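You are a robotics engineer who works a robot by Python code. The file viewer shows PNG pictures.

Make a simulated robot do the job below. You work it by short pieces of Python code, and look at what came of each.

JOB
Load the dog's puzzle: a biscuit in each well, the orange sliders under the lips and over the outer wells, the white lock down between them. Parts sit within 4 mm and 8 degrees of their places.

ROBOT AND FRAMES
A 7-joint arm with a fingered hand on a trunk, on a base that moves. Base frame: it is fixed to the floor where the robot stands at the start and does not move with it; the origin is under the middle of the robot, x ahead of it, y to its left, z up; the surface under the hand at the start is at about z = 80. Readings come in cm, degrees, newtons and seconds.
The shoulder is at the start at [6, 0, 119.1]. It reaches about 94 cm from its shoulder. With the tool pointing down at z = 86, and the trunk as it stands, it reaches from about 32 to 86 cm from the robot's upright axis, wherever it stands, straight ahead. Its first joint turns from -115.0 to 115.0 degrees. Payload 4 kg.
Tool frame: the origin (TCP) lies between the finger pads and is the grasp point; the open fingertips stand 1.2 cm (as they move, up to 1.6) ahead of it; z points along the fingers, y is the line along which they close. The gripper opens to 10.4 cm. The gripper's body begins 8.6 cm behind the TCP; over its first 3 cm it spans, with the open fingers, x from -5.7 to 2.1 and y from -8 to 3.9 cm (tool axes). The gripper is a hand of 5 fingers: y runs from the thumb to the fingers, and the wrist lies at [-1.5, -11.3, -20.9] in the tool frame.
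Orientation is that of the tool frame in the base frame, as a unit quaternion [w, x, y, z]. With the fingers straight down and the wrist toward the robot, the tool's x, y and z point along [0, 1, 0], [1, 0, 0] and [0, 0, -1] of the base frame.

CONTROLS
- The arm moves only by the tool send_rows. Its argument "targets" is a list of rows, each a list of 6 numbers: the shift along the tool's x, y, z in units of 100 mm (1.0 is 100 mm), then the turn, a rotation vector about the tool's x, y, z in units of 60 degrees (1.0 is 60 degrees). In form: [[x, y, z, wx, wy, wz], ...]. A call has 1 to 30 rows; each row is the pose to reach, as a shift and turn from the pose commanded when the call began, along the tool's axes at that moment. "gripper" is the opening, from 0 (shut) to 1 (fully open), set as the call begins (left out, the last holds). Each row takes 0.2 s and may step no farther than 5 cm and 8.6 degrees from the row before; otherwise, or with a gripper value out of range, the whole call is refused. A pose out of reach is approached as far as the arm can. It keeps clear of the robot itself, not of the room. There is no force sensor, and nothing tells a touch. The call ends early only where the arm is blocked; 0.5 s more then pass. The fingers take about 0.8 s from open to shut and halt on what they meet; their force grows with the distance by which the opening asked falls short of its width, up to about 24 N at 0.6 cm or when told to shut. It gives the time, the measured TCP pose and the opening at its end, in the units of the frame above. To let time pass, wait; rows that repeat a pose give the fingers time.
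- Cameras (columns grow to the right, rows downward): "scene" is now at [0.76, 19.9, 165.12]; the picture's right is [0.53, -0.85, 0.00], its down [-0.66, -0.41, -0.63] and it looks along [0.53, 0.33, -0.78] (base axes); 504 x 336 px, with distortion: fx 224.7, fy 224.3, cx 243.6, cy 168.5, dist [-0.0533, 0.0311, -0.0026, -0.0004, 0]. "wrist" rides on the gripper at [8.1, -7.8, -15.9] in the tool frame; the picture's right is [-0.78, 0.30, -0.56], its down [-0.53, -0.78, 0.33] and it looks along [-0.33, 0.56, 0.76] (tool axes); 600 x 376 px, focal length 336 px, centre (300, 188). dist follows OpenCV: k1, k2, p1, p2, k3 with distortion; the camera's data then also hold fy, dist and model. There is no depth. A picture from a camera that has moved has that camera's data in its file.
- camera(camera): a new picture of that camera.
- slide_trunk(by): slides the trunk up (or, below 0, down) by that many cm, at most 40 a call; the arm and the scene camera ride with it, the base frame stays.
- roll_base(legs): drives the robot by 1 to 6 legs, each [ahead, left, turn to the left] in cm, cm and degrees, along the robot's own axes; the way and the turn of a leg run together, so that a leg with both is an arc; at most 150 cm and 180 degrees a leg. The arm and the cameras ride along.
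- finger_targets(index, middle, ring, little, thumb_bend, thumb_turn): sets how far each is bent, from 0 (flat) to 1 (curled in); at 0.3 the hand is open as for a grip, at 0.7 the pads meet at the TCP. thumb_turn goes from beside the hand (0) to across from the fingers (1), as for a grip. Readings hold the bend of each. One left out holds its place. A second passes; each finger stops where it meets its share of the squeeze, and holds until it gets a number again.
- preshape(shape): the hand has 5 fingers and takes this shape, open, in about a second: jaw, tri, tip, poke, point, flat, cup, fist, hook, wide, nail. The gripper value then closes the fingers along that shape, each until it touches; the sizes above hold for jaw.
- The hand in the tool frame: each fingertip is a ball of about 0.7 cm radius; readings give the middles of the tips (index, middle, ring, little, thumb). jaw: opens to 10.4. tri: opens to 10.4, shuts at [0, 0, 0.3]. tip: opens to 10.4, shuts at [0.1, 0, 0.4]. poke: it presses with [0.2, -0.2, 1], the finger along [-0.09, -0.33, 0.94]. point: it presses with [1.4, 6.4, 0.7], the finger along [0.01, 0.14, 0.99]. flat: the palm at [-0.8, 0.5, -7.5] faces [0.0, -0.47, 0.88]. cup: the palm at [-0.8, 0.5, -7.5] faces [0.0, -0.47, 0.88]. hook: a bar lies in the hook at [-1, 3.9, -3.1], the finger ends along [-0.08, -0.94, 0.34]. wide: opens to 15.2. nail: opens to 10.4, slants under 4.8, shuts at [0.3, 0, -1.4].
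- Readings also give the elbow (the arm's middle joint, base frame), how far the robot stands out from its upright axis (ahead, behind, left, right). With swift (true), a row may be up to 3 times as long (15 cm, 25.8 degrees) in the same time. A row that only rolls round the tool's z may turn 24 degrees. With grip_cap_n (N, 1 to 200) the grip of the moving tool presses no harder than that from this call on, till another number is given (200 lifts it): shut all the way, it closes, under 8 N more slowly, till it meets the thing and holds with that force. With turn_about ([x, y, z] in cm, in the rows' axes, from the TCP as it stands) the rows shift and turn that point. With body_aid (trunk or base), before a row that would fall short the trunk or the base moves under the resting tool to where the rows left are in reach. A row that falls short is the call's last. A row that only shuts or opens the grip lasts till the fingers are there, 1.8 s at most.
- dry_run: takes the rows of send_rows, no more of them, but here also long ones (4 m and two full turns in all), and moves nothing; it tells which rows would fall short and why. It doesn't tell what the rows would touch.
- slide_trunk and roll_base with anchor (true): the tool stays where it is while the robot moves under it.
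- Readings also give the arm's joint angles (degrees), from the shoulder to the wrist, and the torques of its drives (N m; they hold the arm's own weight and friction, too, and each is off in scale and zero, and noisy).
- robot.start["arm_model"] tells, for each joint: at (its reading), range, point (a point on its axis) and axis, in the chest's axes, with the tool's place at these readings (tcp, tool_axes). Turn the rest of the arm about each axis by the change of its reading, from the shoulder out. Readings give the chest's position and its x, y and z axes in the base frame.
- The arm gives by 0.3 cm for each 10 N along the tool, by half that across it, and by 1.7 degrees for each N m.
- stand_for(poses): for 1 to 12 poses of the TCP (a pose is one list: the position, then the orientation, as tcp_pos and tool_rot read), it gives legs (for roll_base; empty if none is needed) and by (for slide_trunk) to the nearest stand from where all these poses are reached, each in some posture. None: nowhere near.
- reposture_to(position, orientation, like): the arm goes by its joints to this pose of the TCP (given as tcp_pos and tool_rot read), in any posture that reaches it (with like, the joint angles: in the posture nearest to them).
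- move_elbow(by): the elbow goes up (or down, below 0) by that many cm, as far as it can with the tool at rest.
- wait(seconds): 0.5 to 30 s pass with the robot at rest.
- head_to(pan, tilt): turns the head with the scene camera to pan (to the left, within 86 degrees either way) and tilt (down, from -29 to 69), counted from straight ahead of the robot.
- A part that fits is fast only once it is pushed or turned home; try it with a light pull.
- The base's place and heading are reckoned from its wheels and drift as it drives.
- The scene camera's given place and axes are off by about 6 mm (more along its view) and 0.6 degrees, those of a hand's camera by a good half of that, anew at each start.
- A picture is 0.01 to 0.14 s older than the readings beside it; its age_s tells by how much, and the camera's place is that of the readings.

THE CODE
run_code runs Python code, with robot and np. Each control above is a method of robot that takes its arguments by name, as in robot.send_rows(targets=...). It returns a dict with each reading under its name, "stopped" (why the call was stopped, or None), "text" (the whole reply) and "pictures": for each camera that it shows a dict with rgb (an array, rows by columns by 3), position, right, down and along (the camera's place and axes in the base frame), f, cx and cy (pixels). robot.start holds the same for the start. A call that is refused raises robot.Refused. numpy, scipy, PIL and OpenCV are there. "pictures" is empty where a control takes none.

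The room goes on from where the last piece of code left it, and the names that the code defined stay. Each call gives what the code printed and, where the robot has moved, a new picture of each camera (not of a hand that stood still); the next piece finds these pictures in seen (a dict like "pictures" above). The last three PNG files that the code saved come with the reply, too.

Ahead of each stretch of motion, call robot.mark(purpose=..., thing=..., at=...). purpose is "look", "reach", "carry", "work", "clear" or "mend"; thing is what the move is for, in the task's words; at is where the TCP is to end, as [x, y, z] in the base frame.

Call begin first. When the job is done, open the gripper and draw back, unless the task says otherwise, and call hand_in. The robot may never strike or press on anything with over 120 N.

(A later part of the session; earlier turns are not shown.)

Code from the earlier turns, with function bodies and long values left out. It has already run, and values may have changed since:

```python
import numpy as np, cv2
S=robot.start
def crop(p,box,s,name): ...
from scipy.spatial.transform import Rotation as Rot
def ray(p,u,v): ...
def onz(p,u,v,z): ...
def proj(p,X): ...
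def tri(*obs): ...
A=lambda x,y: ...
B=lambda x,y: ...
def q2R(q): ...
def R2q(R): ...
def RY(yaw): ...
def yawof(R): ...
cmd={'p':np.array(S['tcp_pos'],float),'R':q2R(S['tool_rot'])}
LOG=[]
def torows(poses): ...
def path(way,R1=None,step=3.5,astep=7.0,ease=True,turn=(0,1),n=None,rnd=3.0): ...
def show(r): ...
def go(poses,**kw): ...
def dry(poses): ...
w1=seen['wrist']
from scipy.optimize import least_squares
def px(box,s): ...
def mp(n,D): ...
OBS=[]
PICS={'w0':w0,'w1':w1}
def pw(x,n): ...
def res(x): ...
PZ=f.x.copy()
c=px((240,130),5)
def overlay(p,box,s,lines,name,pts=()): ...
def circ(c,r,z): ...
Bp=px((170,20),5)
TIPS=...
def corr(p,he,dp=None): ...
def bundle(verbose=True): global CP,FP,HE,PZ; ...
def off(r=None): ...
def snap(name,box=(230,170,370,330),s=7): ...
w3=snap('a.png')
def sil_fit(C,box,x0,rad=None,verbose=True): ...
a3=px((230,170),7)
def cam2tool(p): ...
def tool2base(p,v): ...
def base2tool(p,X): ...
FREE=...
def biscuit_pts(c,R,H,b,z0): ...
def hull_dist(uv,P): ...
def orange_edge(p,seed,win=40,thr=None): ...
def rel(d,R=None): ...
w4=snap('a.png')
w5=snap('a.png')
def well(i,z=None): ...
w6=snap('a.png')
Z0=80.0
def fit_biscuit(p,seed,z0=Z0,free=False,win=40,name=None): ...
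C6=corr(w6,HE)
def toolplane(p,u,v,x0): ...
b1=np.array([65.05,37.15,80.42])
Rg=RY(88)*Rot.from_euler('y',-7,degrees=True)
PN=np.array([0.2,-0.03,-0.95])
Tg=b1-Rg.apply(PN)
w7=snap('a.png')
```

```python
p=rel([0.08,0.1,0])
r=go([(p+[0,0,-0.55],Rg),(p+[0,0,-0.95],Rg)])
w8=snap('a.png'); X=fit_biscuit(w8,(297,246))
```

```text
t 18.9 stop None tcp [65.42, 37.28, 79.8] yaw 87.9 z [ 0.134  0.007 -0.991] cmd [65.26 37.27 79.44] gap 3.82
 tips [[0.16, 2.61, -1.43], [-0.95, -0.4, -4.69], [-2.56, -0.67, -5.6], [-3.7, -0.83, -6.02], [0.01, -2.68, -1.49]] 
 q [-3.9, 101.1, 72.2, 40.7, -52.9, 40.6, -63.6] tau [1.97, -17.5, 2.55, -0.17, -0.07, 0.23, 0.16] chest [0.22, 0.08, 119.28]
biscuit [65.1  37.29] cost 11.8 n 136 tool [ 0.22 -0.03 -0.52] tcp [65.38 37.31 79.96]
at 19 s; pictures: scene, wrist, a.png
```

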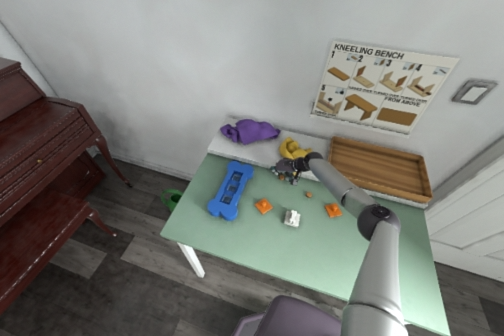

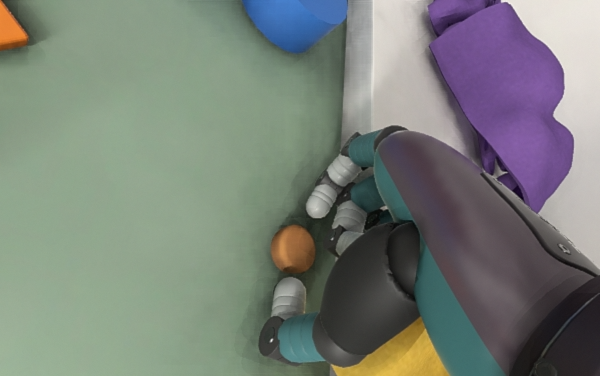

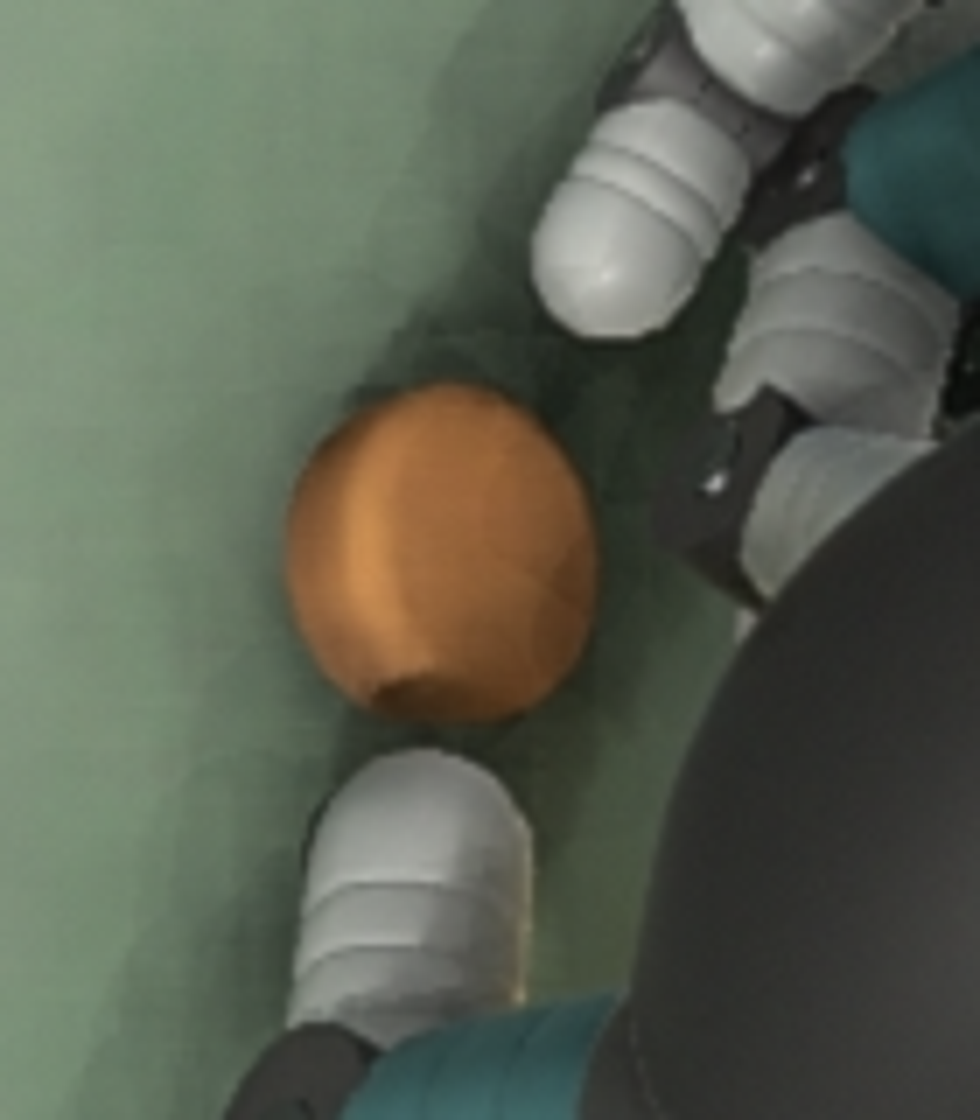

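```python
AM=S['arm_model']
def fk(q,rd):
    P=[np.array(x,float) for x in AM['point']];Ax=[np.array(x,float) for x in AM['axis']];t=np.array(AM['tcp'],float)
    for i in range(7):
        R=Rot.from_rotvec(Ax[i]/np.linalg.norm(Ax[i])*np.radians(q[i]-AM['at'][i]))
        for j in range(i+1,7): P[j]=P[i]+R.apply(P[j]-P[i]);Ax[j]=R.apply(Ax[j])
        t=P[i]+R.apply(t-P[i])
    M=np.array(rd['chest axes']).T;c0=np.array(rd['chest position'])
    return [c0+M@p for p in P],[M@a for a in Ax],c0+M@t
def Jt(rd,v):
    P,Ax,t=fk(rd['joint angles'],rd);X=t+q2R(rd['tool_rot']).apply(v)
    return np.array([np.cross(a,(X-p)/100) for p,a in zip(P,Ax)])
print(fk(r['joint angles'],r)[2])
dt=np.array(r['joint torques'])-np.mean([LOG[-2]['joint torques'],LOG[-3]['joint torques']],0);print('dtau',dt.round(2))
for n,v in [('tips',[0.2,0,-.5]),('idx',[0.2,2.5,-.5]),('thumb',[0.2,-2.6,-.5]),('thumbIP',[0,-5,-1.5]),('ring',[-2.7,2,-3]),('little',[-4.2,0,-4]),('palm',[-5,-3,-7])]:
    print(n,(-Jt(r,v)@[0,0,7]).round(2))
sc8=seen['scene']; crop(sc8,(255,130,335,200),12,'a.png'); crop(w8,(240,230,480,376),5,'b.png')
```

```text
[65.35499643 37.07799612 79.74969611]
dtau [-0.67  4.54 -3.58  1.07 -0.32  0.98  0.06]
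tips [ 0.01  4.29 -2.28  0.14 -0.47  0.47 -0.04]
idx [ 0.01  4.31 -2.45  0.12 -0.58  0.56 -0.06]
thumb [ 0.01  4.27 -2.1   0.17 -0.35  0.38 -0.02]
thumbIP [ 0.01  4.26 -1.94  0.2  -0.24  0.29 -0.  ]
ring [ 0.01  4.48 -2.39  0.18 -0.43  0.66  0.05]
little [ 0.01  4.56 -2.25  0.23 -0.28  0.66  0.12]
palm [ 0.01  4.56 -2.04  0.27 -0.12  0.57  0.16]
at 19 s; pictures: a.png, b.png
```

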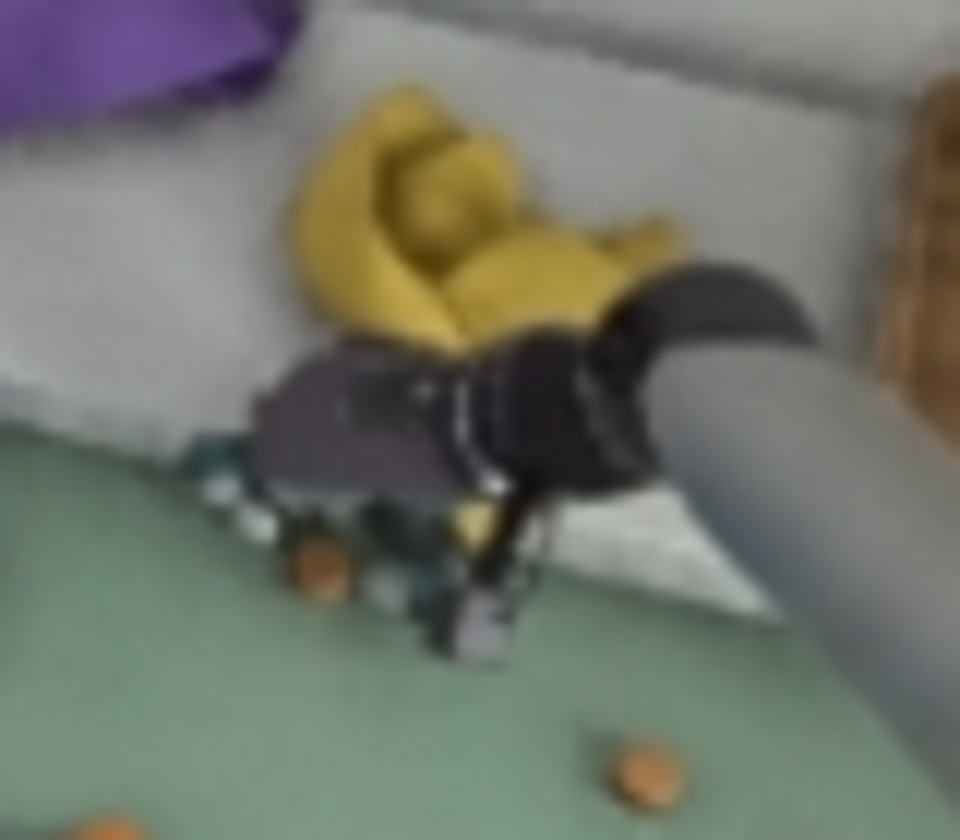

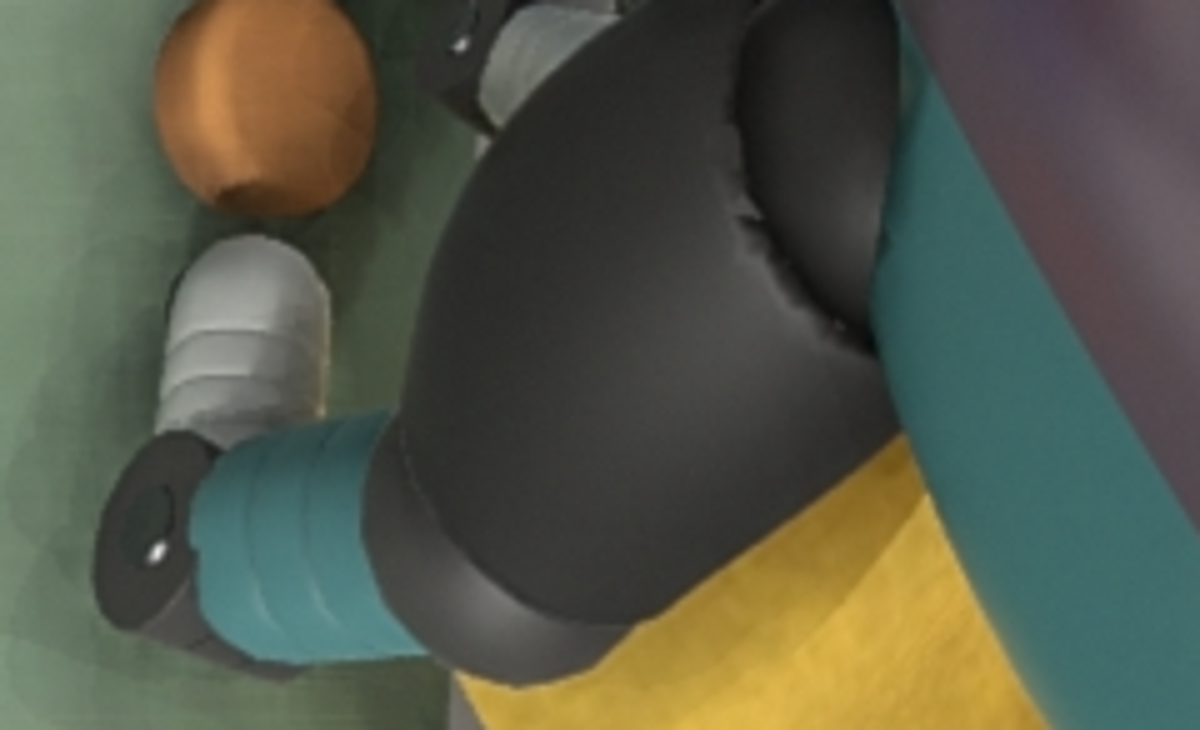

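```python
def shift(pa,pb,box,s=10,m=3):
    x0,y0,x1,y1=box
    def g(p,b):
        im=p['rgb'][b[1]:b[3],b[0]:b[2]].astype(np.float32).mean(2); im=cv2.resize(im,None,fx=s,fy=s,interpolation=cv2.INTER_CUBIC); return im
    T=g(pa,box);I=g(pb,(x0-m,y0-m,x1+m,y1+m));R=cv2.matchTemplate(I,T,cv2.TM_CCOEFF_NORMED);j,i=np.unravel_index(R.argmax(),R.shape)
    return (round(i/s-m,1),round(j/s-m,1),round(float(R.max()),2))
for n,bx in [('idx',(304,185,335,221)),('thumb',(272,274,308,320)),('mid',(330,200,365,250)),('palm',(375,125,420,170))]:
    print(n,shift(w7,w8,bx))
print('tip contact',shift(w3,w4,(288,195,320,230)),shift(w3,w4,(256,281,290,325)))
for p in (w7,w8): print(fit_biscuit(p,(293,247),free=True))
im=np.hstack([w7['rgb'][150:300,270:400],w8['rgb'][150:300,270:400]]).astype(float)
im=(255*(im/255)**0.55).astype(np.uint8); crop(im,(0,0,260,150),6,'a.png')
```

```text
idx (np.float64(0.2), np.float64(-0.2), 0.99)
thumb (np.float64(0.7), np.float64(0.4), 0.98)
mid (np.float64(0.0), np.float64(0.0), 0.99)
palm (np.float64(0.0), np.float64(0.0), 1.0)
tip contact (np.float64(0.6), np.float64(-0.4), 0.99) (np.float64(0.0), np.float64(0.1), 1.0)
biscuit [64.79 37.15  1.29  1.05  0.24] cost 3.6 n 133 tool [ 0.45  0.01 -0.06] tcp [65.25 37.12 80.44]
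[64.79167514 37.14508094 80.45      ]
biscuit [65.   37.21  1.3   1.1   0.28] cost 4.0 n 136 tool [ 0.31 -0.11 -0.53] tcp [65.38 37.31 79.96]
[64.99852246 37.20534316 80.45      ]
at 19 s; pictures: a.png
```

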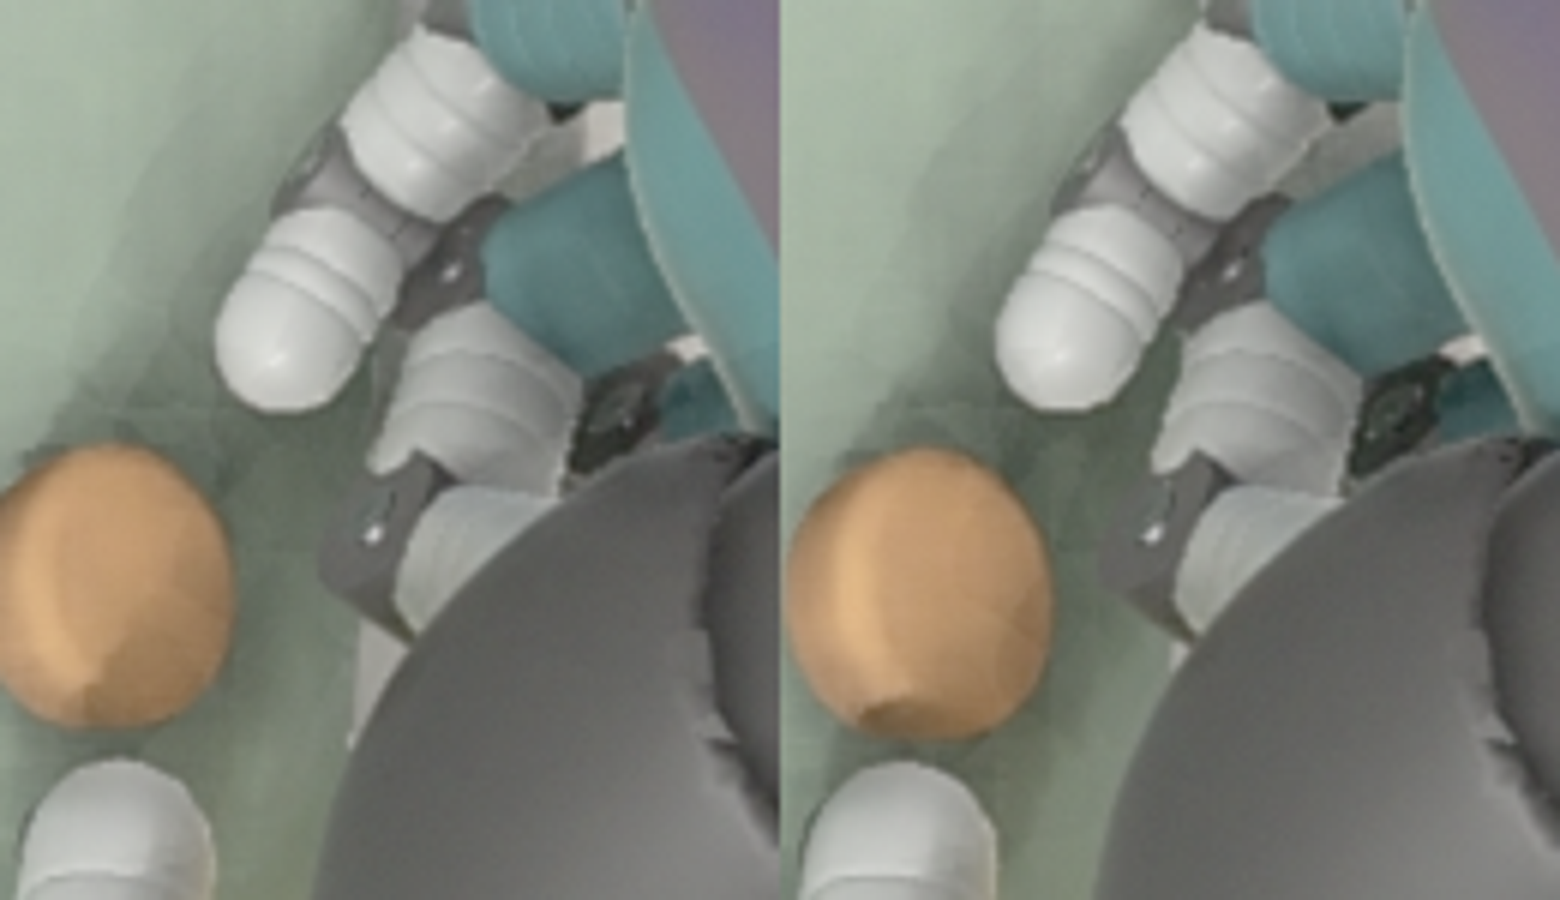

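```python
r=go([(cmd['p']+[0,0,0.12],Rg)]*2,gripper=0,grip_cap_n=5)
w9=snap('a.png')
```

```text
t 19.9 stop None tcp [65.35, 37.27, 79.73] yaw 87.6 z [ 0.132  0.003 -0.991] cmd [65.26 37.27 79.56] gap 1.97
 tips [[0.29, 1.62, -1.34], [-0.95, -0.4, -4.69], [-2.56, -0.67, -5.6], [-3.7, -0.83, -6.02], [0.14, -2.05, -1.5]] 
 q [-3.8, 100.9, 72.1, 40.9, -52.9, 40.7, -63.3] tau [1.2, -18.45, 3.44, -0.64, 0.0, 0.25, 0.16] chest [0.25, 0.1, 119.28]
at 20 s; pictures: scene, wrist, a.png
```

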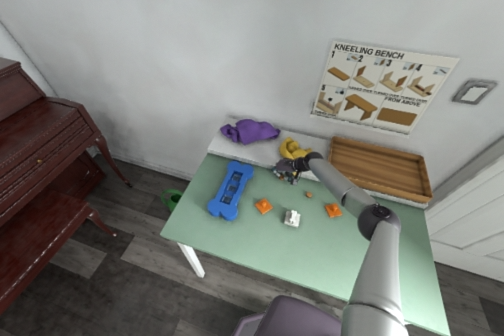

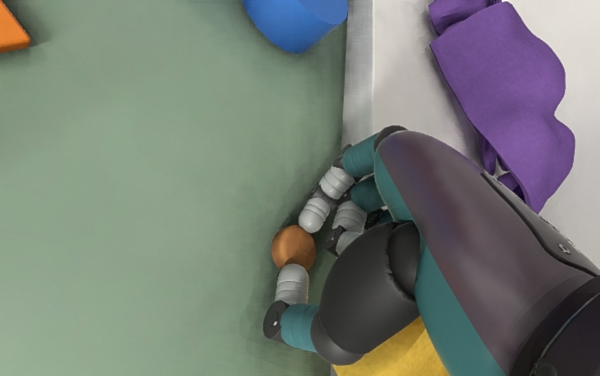

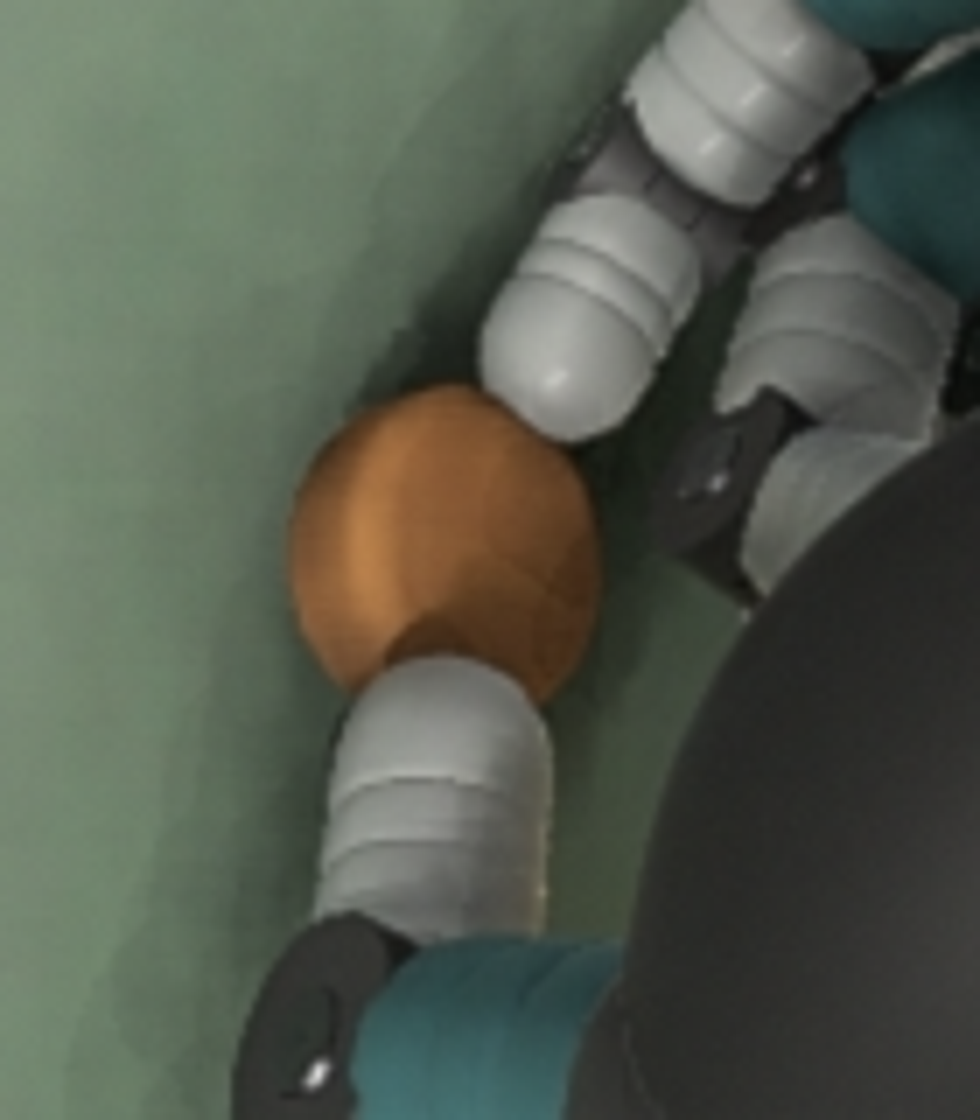

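```python
robot.mark(purpose='carry',thing='first biscuit',at=[float(x) for x in well(1,83.0)])
r=go([(cmd['p']+[0,0,h],Rg) for h in (0.6,1.4,2.2)])
w10=snap('a.png')
```

```text
t 21.2 stop None tcp [65.18, 37.13, 81.72] yaw 87.8 z [ 0.124 -0.004 -0.992] cmd [65.26 37.27 81.76] gap 1.86
 tips [[0.29, 1.62, -1.34], [-0.88, -0.36, -5.69], [-2.53, -0.64, -6.29], [-3.65, -0.73, -6.89], [0.27, -1.86, -1.51]] 
 q [-3.0, 98.5, 71.2, 43.2, -52.7, 41.6, -61.1] tau [2.78, -23.03, 6.94, -0.97, 0.39, -0.53, 0.04] chest [0.19, 0.15, 119.3]
at 21 s; pictures: scene, wrist, a.png
```

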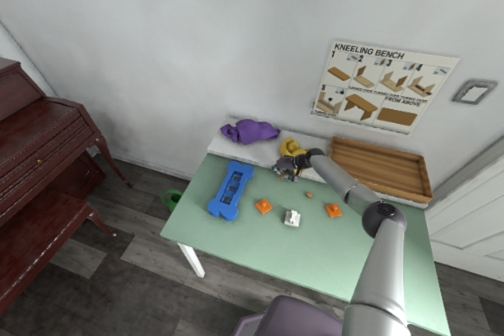

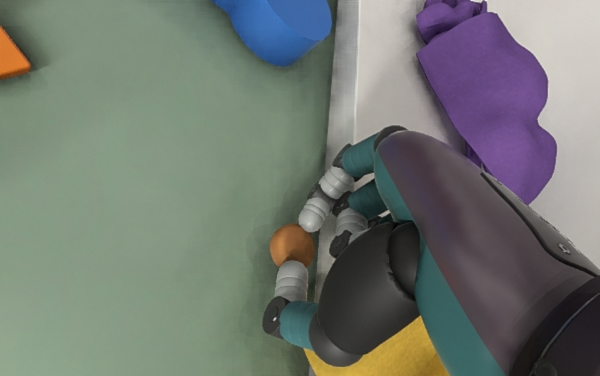

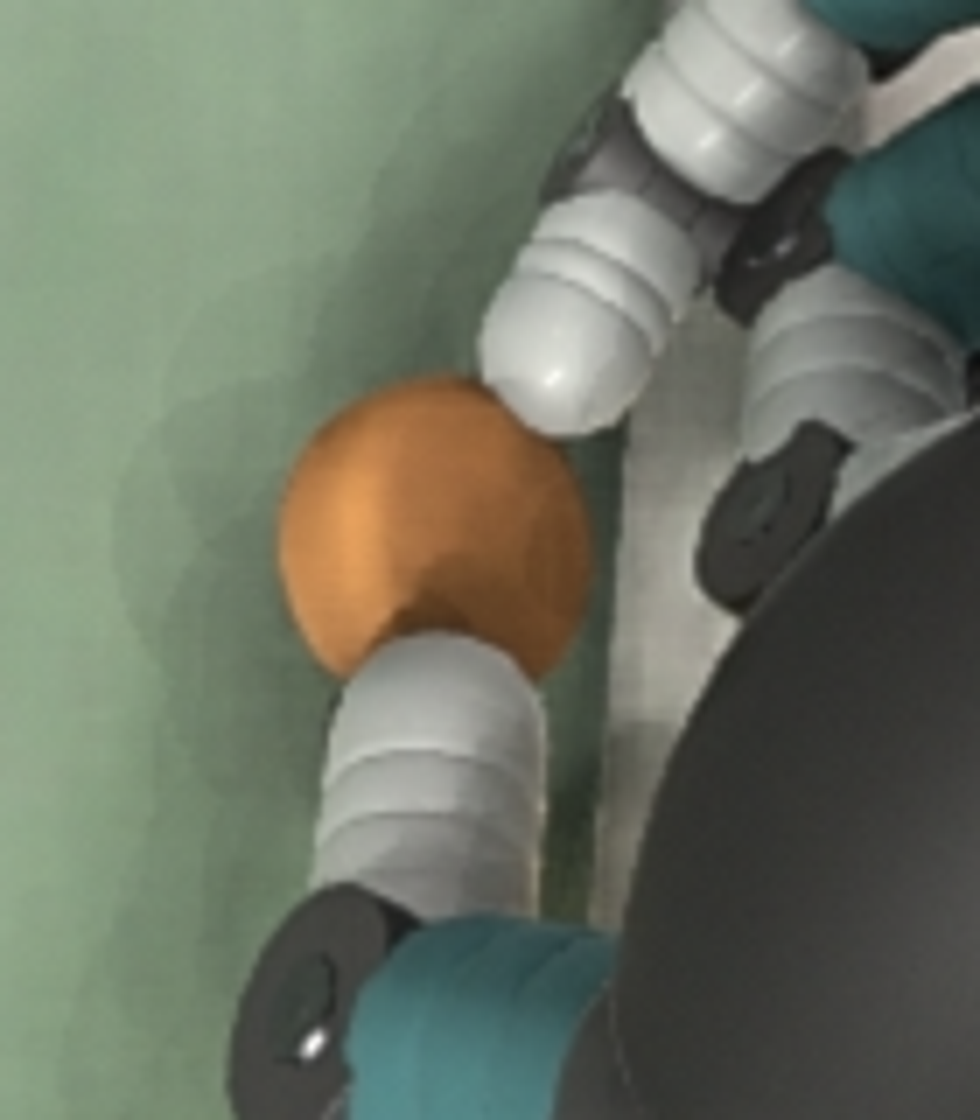

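```python
def held_biscuit(p,seed,lean=-7):
    C=corr(p,HE);E=orange_edge(p,seed,40);t,R=cam2tool(p);Rl=R*Rot.from_euler('y',-lean,degrees=True)
    P0=biscuit_pts([0,0],1.3,1.0,0.27,-0.5)
    def rs(x): return np.r_[hull_dist(proj(C,t+R.apply(x)+Rl.apply(P0)),E),(x[2]+0.65)/0.03]
    f=least_squares(rs,[0.3,0,-0.6],loss='cauchy',f_scale=0.4); print('held',f.x.round(2),round(f.cost,1)); return f.x
HB=held_biscuit(w10,(292,247))
Rp=RY(14)*Rot.from_euler('y',-7,degrees=True)
Tp=well(1,85.6)-Rp.apply(HB); print(Tp)
ps=path([cmd['p']+[-0.5,0.3,5.0],Tp+[1,-3,2.2],Tp],Rp,step=2.8,astep=7,turn=(0.1,0.95))
dry(ps); r=go(ps)
w11=snap('a.png',(200,150,380,330),6)
```

```text
held [ 0.39 -0.1  -0.65] 17.3
[52.41051137 53.99562175 85.0042644 ]
every row is in reach
fingertips at the last pose, as now bent (base frame): [[53.9, 54.7, 86.2], [52.1, 53.6, 90.7], [52.3, 52.1, 91.5], [52.4, 51.0, 92.3], [50.5, 53.9, 86.4]]
t 25.2 stop None tcp [52.38, 53.89, 84.95] yaw 14.0 z [ 0.024 -0.115 -0.993] cmd [52.41 54.   85.  ] gap 1.91
 tips [[0.32, 1.62, -1.41], [-0.92, -0.42, -5.42], [-2.47, -0.64, -6.18], [-3.81, -0.68, -6.72], [0.21, -1.86, -1.53]] 
 q [-52.9, 77.8, 7.4, 48.2, -57.1, 41.6, 77.0] tau [2.59, -23.42, 0.77, -8.19, -0.73, -0.14, 0.04] chest [0.24, 0.38, 118.98]
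at 25 s; pictures: scene, wrist, a.png
```

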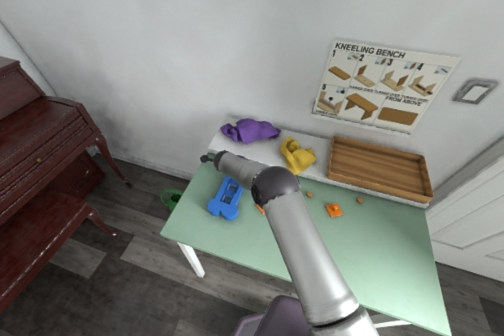

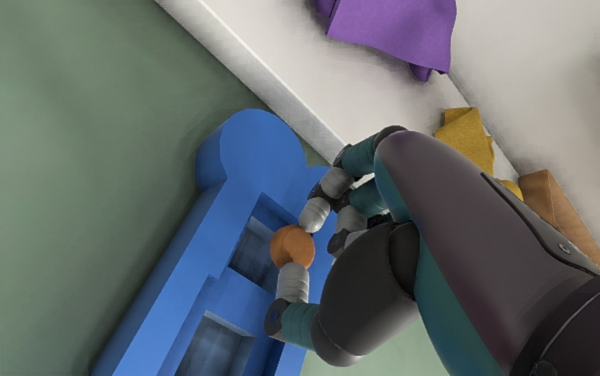

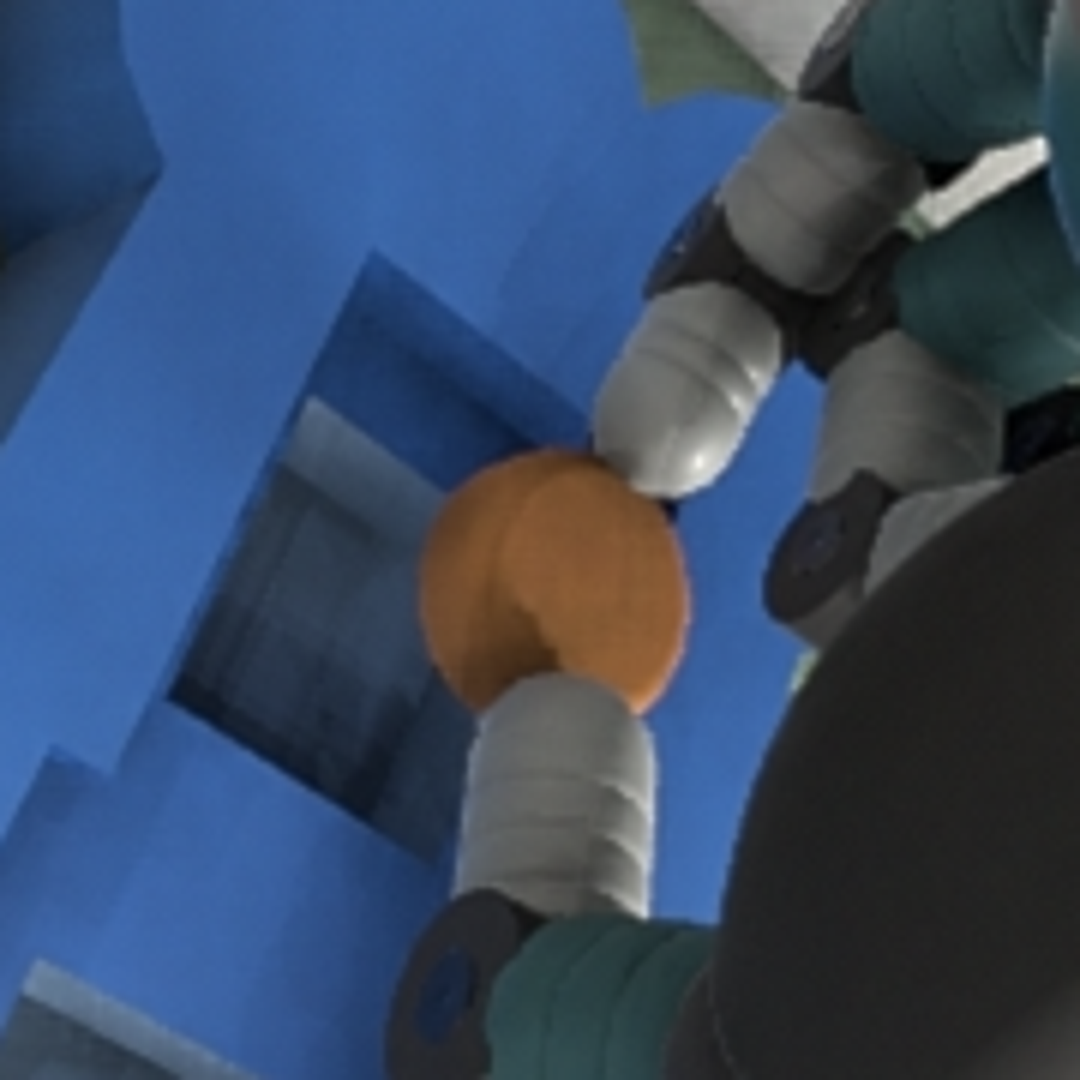

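```python
a4=px((200,150),6)
PICS['w11']=w11
for n,xy in [(('end',1,1),(374,250)),(('well',1,1,1),(311,395)),(('well',-1,1,1),(165,699)),(('well',-1,-1,1),(433,865)),(('gap',1,1),(52,746)),(('lip',1,1),(114,777)),(('well',1,1,0),(37,959))]:
    OBS.append(('w11',n,a4(*xy)))
FREE.append(('w11','fnotch',a4(648,107)))
TIPS.append(('w11',[0.3,1.62,-1.37],a4(666,427)))
bundle()
def puzzle_lines(x):
    Ls=[]
    seq=[('end',1,1),('end',1,-1),('lip',1,-1),('gap',1,-1),('gap',-1,-1),('lip',-1,-1),('end',-1,-1),('end',-1,1),('lip',-1,1),('gap',-1,1),('gap',1,1),('lip',1,1),('end',1,1)]
    Ls.append(([pw(x,n) for n in seq],'yellow'))
    for i in (-1,0,1): Ls.append(([pw(x,('well',a_,b_,i)) for a_,b_ in [(1,1),(1,-1),(-1,-1),(-1,1),(1,1)]],'cyan'))
    return Ls
overlay(CP['w11'],(160,170,340,376),5,puzzle_lines(PZ),'a.png')
HB=held_biscuit(w11,(292,247))
def seen_in_tool(key,X):
    # where a model point lies in the tool frame, as this picture sees it
    C=CP[key];C0=corr(PICS[key],HE)
    M=np.array([C['right'],C['down'],C['along']]);M0=np.array([C0['right'],C0['down'],C0['along']])
    return base2tool(PICS[key],C0['position']+M0.T@(M@(np.array(X)-C['position'])))
d=Rp.apply(seen_in_tool('w11',well(1))-HB);print('biscuit -> well rim centre, base axes',d)
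```

```text
PZ [46.21 53.01 83.64 12.88 17.81  4.67  6.06  5.87  5.99  3.46  1.12  1.65] 
sd [0.09 0.08 0.13 0.19 0.05 0.02 0.03 0.03 0.02 0.01 0.02 0.05] 
HE [ 0.33 -0.   -0.11  0.17  0.03 -0.16] [0.07 0.07 0.17 0.15 0.16 0.19] rms 0.64
{'fnotch': [58.73, 55.87, 83.66], 'b1': [65.07, 37.08, 80.93]}
{'w0': [-0.0, -0.03, -0.0, -0.06, -0.02, -0.02], 'w1': [-0.02, -0.02, -0.0, 0.05, 0.04, -0.0], 'w2': [-0.04, -0.05, -0.0, -0.08, 0.05, 0.02], 'w3': [-0.03, 0.04, -0.01, 0.04, 0.03, 0.04], 'w11': [0.08, 0.05, 0.01, 0.02, -0.09, 0.05]}
free [-0.2  0.2  0.3 -0.5 -0.2  0.1 -0.1 -0.9  0.1  0.7 -0.2 -0.4  0.   0.1] tips [-0.5  1.1 -1.   1.6  0.7  0.   2.1 -0.9 -0.2 -0.6]
held [ 0.4  -0.11 -0.65] 15.4
biscuit -> well rim centre, base axes [ 0.03079658  0.02365194 -2.99409299]
at 25 s; pictures: a.png
```

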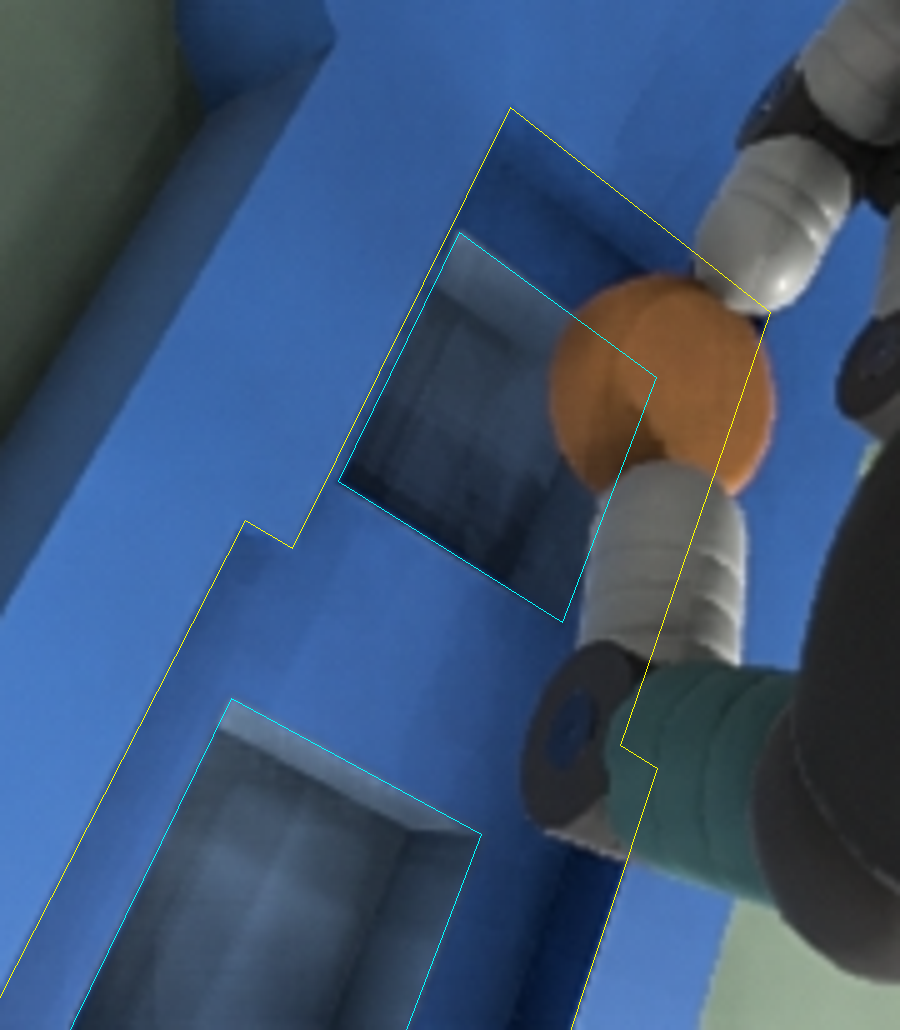

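```python
U=np.array([np.cos(np.radians(PZ[3])),np.sin(np.radians(PZ[3])),0]);V=np.array([-U[1],U[0],0])
p=cmd['p']+[d[0],d[1],0]-0.08*U
r=go([(p+[0,0,-h],Rp) for h in (0.8,1.6,2.05)])
w12=snap('a.png',(220,170,380,330),6)
print(shift(w11,w12,(298,195,332,232)),shift(w11,w12,(275,265,312,305)))
overlay(corr(w12,HE),(200,170,360,376),5,puzzle_lines(PZ),'b.png')
```

```text
t 26.3 stop None tcp [52.36, 53.92, 82.74] yaw 14.0 z [ 0.024 -0.115 -0.993] cmd [52.36 54.   82.95] gap 1.91
 tips [[0.32, 1.62, -1.41], [-0.92, -0.42, -5.42], [-2.47, -0.64, -6.18], [-3.81, -0.68, -6.72], [0.21, -1.86, -1.53]] 
 q [-53.2, 80.5, 6.8, 46.3, -57.3, 40.7, 77.6] tau [2.43, -23.46, 0.25, -7.32, -0.63, -0.19, 0.13] chest [0.25, 0.38, 118.98]
(np.float64(0.1), np.float64(-0.3), 0.85) (np.float64(-0.5), np.float64(0.0), 0.81)
at 26 s; pictures: scene, wrist, a.png, b.png
```

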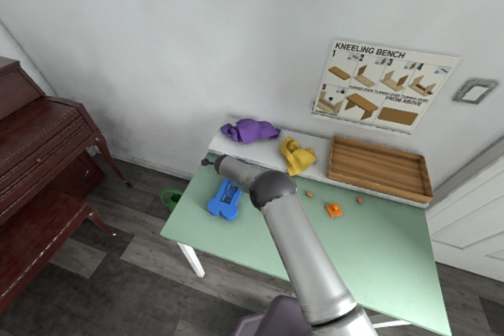

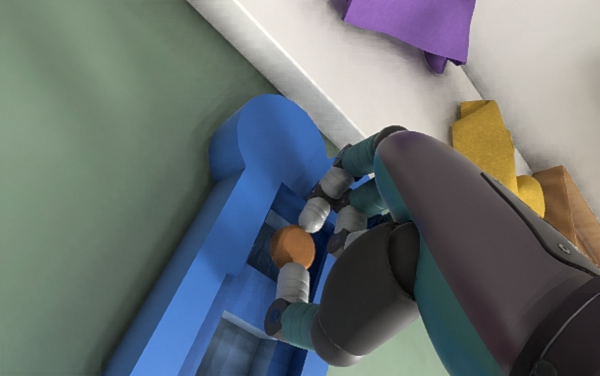

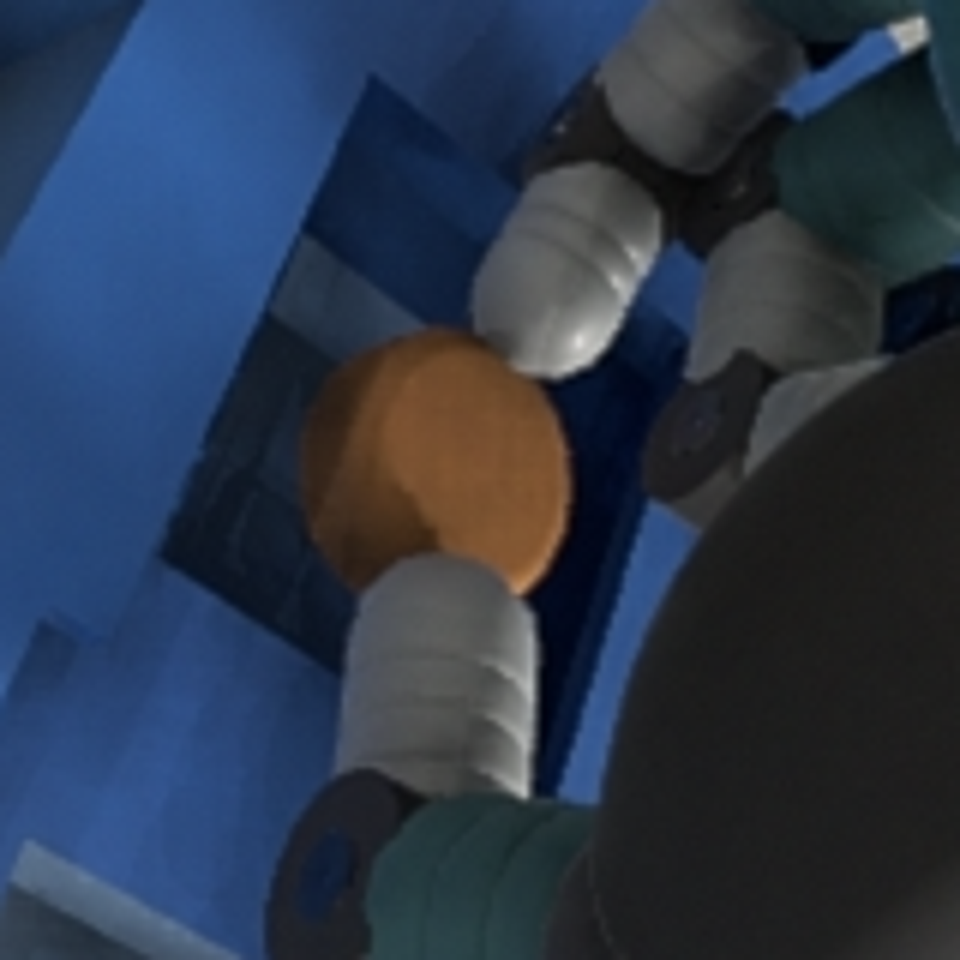

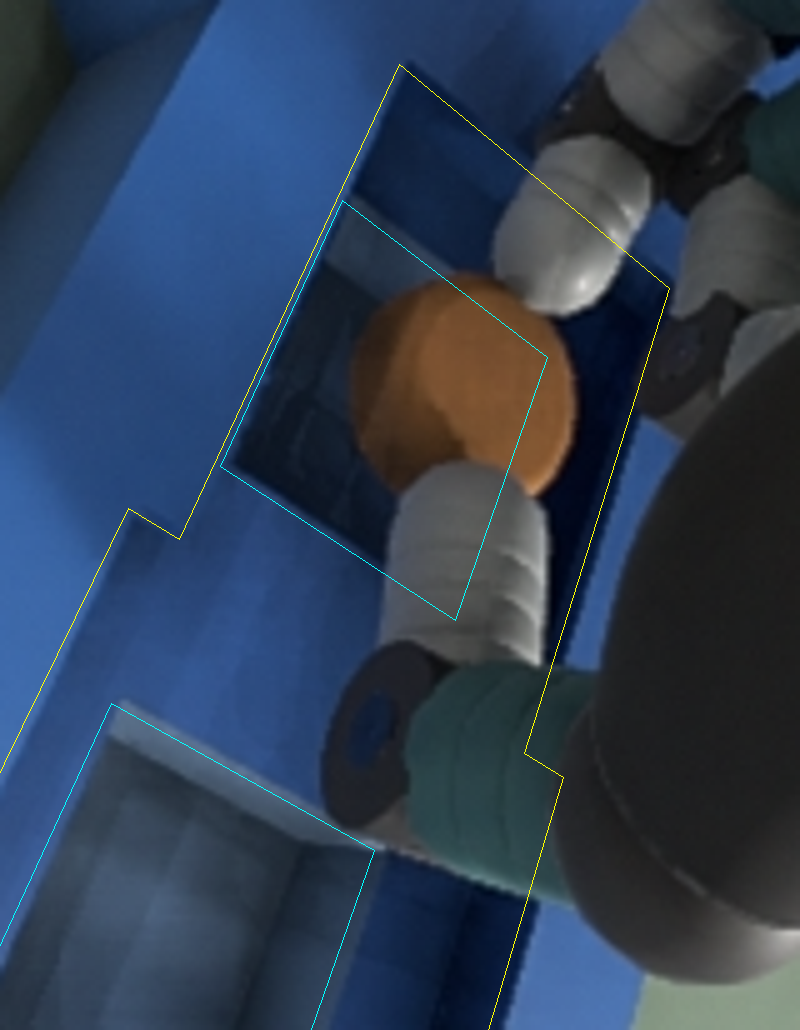

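```python
robot.mark(purpose='clear',thing='first biscuit',at=[float(x) for x in cmd['p']])
r=go([(cmd['p'],Rp)],gripper=0.28)
w13=snap('a.png',(220,170,380,330),6)
```

```text
t 27.7 stop None tcp [52.36, 53.93, 82.75] yaw 14.0 z [ 0.024 -0.115 -0.993] cmd [52.36 54.   82.95] gap 2.84
 tips [[0.15, 2.22, -1.4], [-0.96, -0.42, -4.79], [-2.49, -0.62, -5.7], [-3.6, -0.86, -6.21], [0.28, -2.36, -1.47]] 
 q [-53.2, 80.5, 6.8, 46.3, -57.3, 40.7, 77.6] tau [2.57, -24.31, 0.44, -6.76, -0.54, -0.09, 0.16] chest [0.24, 0.38, 118.98]
at 28 s; pictures: scene, wrist, a.png
```

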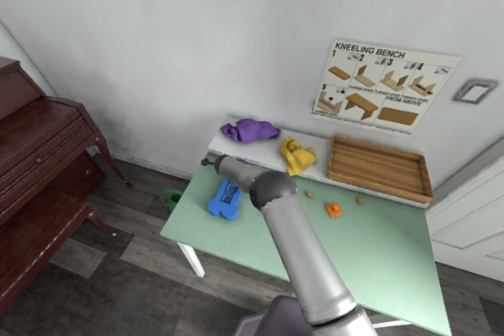

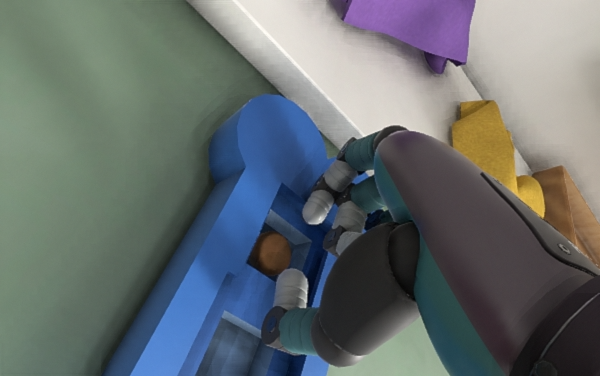

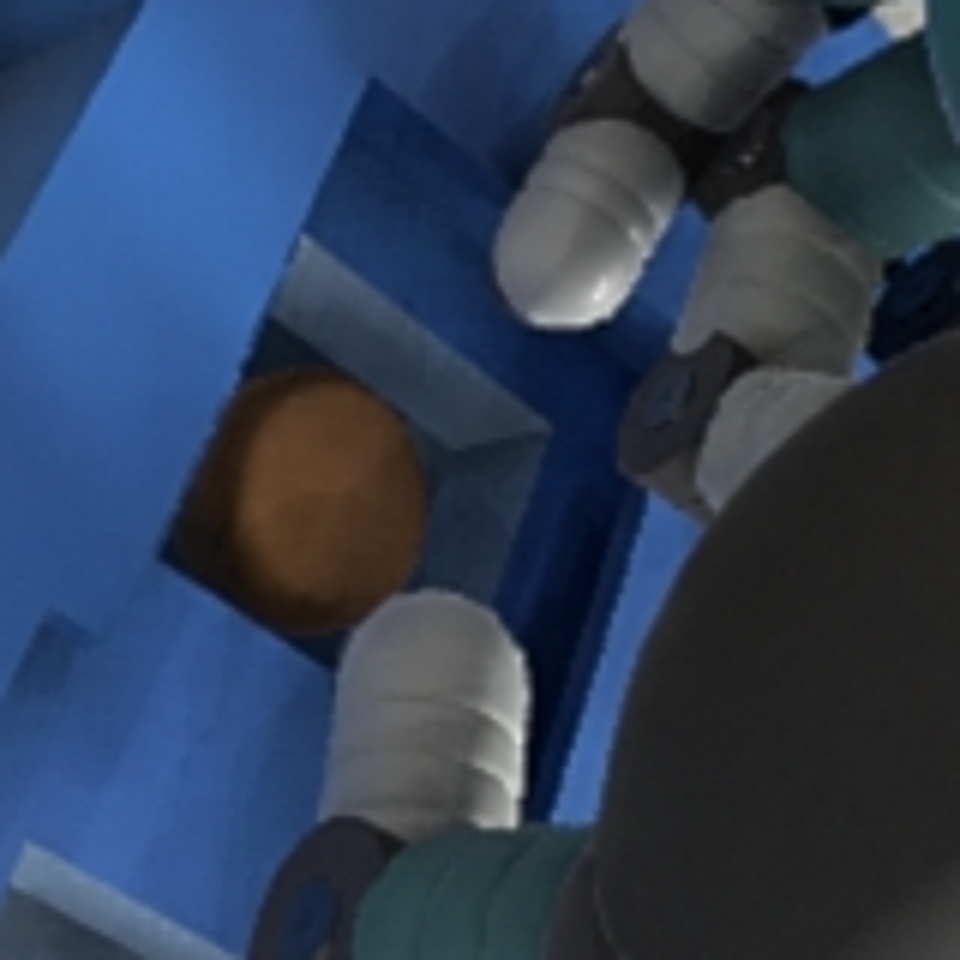

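```python
b2e=np.array([62.7,22.6,80.5]); Rg=RY(14)
robot.mark(purpose='reach',thing='second biscuit',at=[62.7,22.4,79.8])
T=np.r_[b2e[:2],0]-Rg.apply([0.25,-0.05,0])
ps=path([cmd['p']+[0,0,5.5],T+[-1.2,4,88],T+[0,0,82.8]],Rg,step=3.6,turn=(0.1,0.9))
r=go(ps)
w14=snap('a.png',(200,190,360,350),6)
```

```text
t 31.4 stop None tcp [62.63, 22.3, 82.73] yaw 14.0 z [-0.     0.003 -1.   ] cmd [62.81 22.37 82.8 ] gap 2.84
 tips [[0.15, 2.22, -1.4], [-0.96, -0.42, -4.79], [-2.43, -0.69, -5.64], [-3.6, -0.86, -6.21], [0.28, -2.36, -1.47]] 
 q [-43.5, 71.0, -32.3, 85.1, -57.4, -17.1, 88.5] tau [2.05, -19.3, -5.09, -4.97, 0.18, -0.09, 0.11] chest [0.28, 0.08, 119.09]
at 31 s; pictures: scene, wrist, a.png
```

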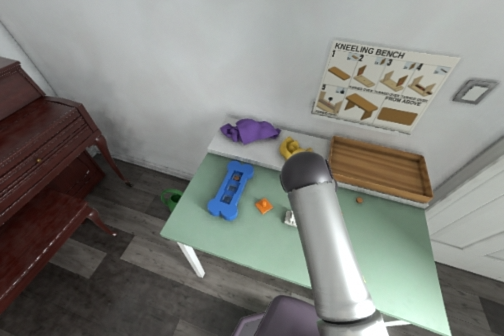

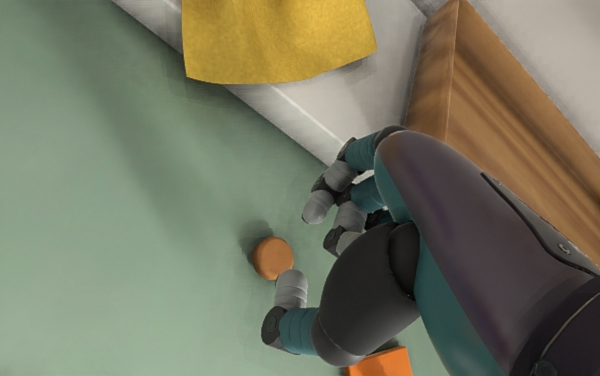

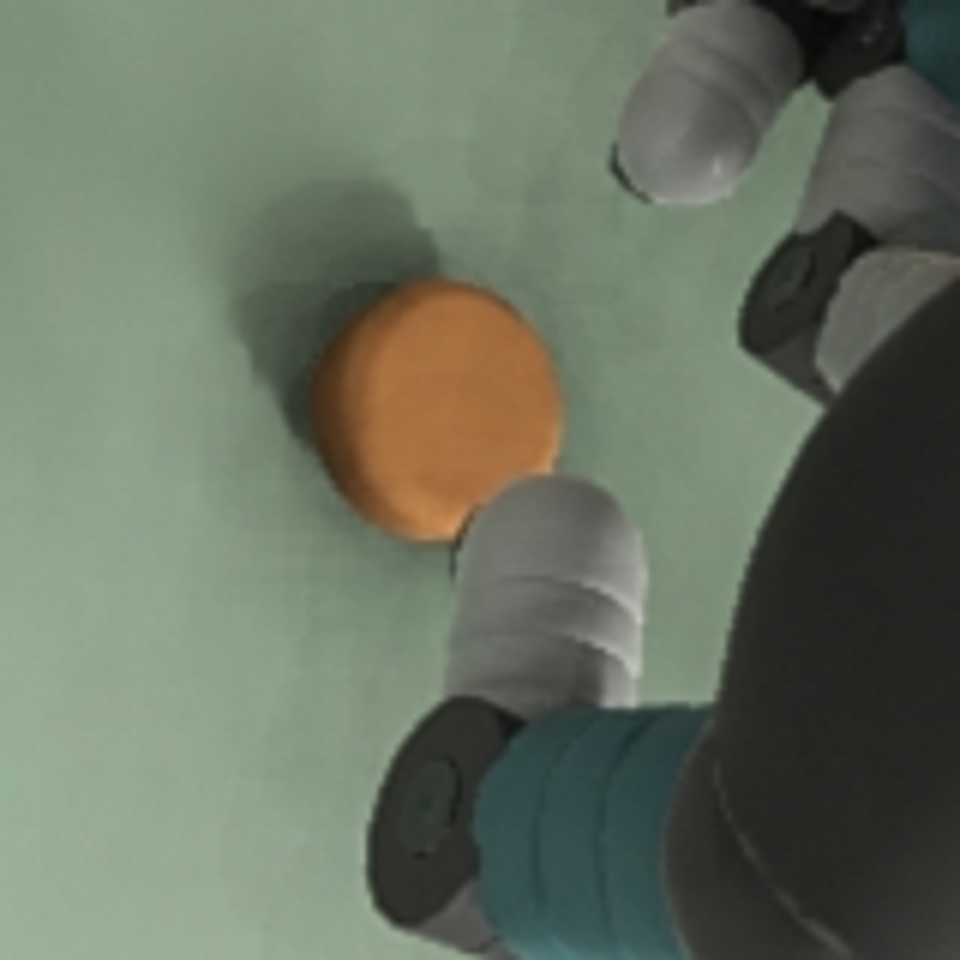

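```python
Z0=80.1
def at_cmd(p,pos=None):
    """the picture's camera, moved as if the tool stood exactly at the commanded place"""
    t,R=cam2tool(p);q=dict(p);q['position']=p['position']+((cmd['p'] if pos is None else pos)-t);return q
def fit_b(p,seed):
    q=at_cmd(p);C=corr(q,HE);E=orange_edge(p,seed,40);c0=onz(C,*seed,Z0+.5)
    f=least_squares(lambda x:hull_dist(proj(C,biscuit_pts(x,1.3,1.0,0.27,Z0)),E),c0[:2],loss='cauchy',f_scale=0.4)
    print('biscuit',f.x.round(2),round(f.cost,1),'cam tcp',cam2tool(p)[0].round(2));return np.r_[f.x,Z0+.5]
X=fit_b(w14,(273,258))
T=X-Rg.apply([0.25,-0.08,0]);T[2]=79.6
r=go([(np.r_[T[:2],z],Rg) for z in (82.3,81.5,80.7,80.05,79.6)],gripper=0.37)
w15=snap('a.png'); X=fit_b(w15,(293,248))
```

```text
biscuit [62.85 22.45] 6.5 cam tcp [62.54 22.2  82.78]
t 32.7 stop None tcp [62.86, 22.24, 79.54] yaw 14.1 z [-0.     0.003 -1.   ] cmd [62.99 22.23 79.6 ] gap 3.75
 tips [[0.13, 2.59, -1.43], [-0.96, -0.42, -4.79], [-2.43, -0.69, -5.64], [-3.6, -0.86, -6.21], [0.07, -2.68, -1.59]] 
 q [-43.6, 76.0, -33.1, 82.1, -52.4, -18.1, 86.2] tau [2.55, -19.2, -4.5, -3.45, 0.28, -0.19, 0.09] chest [0.29, 0.08, 119.09]
biscuit [62.74 22.38] 3.8 cam tcp [62.76 22.01 79.53]
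at 33 s; pictures: scene, wrist, a.png
```

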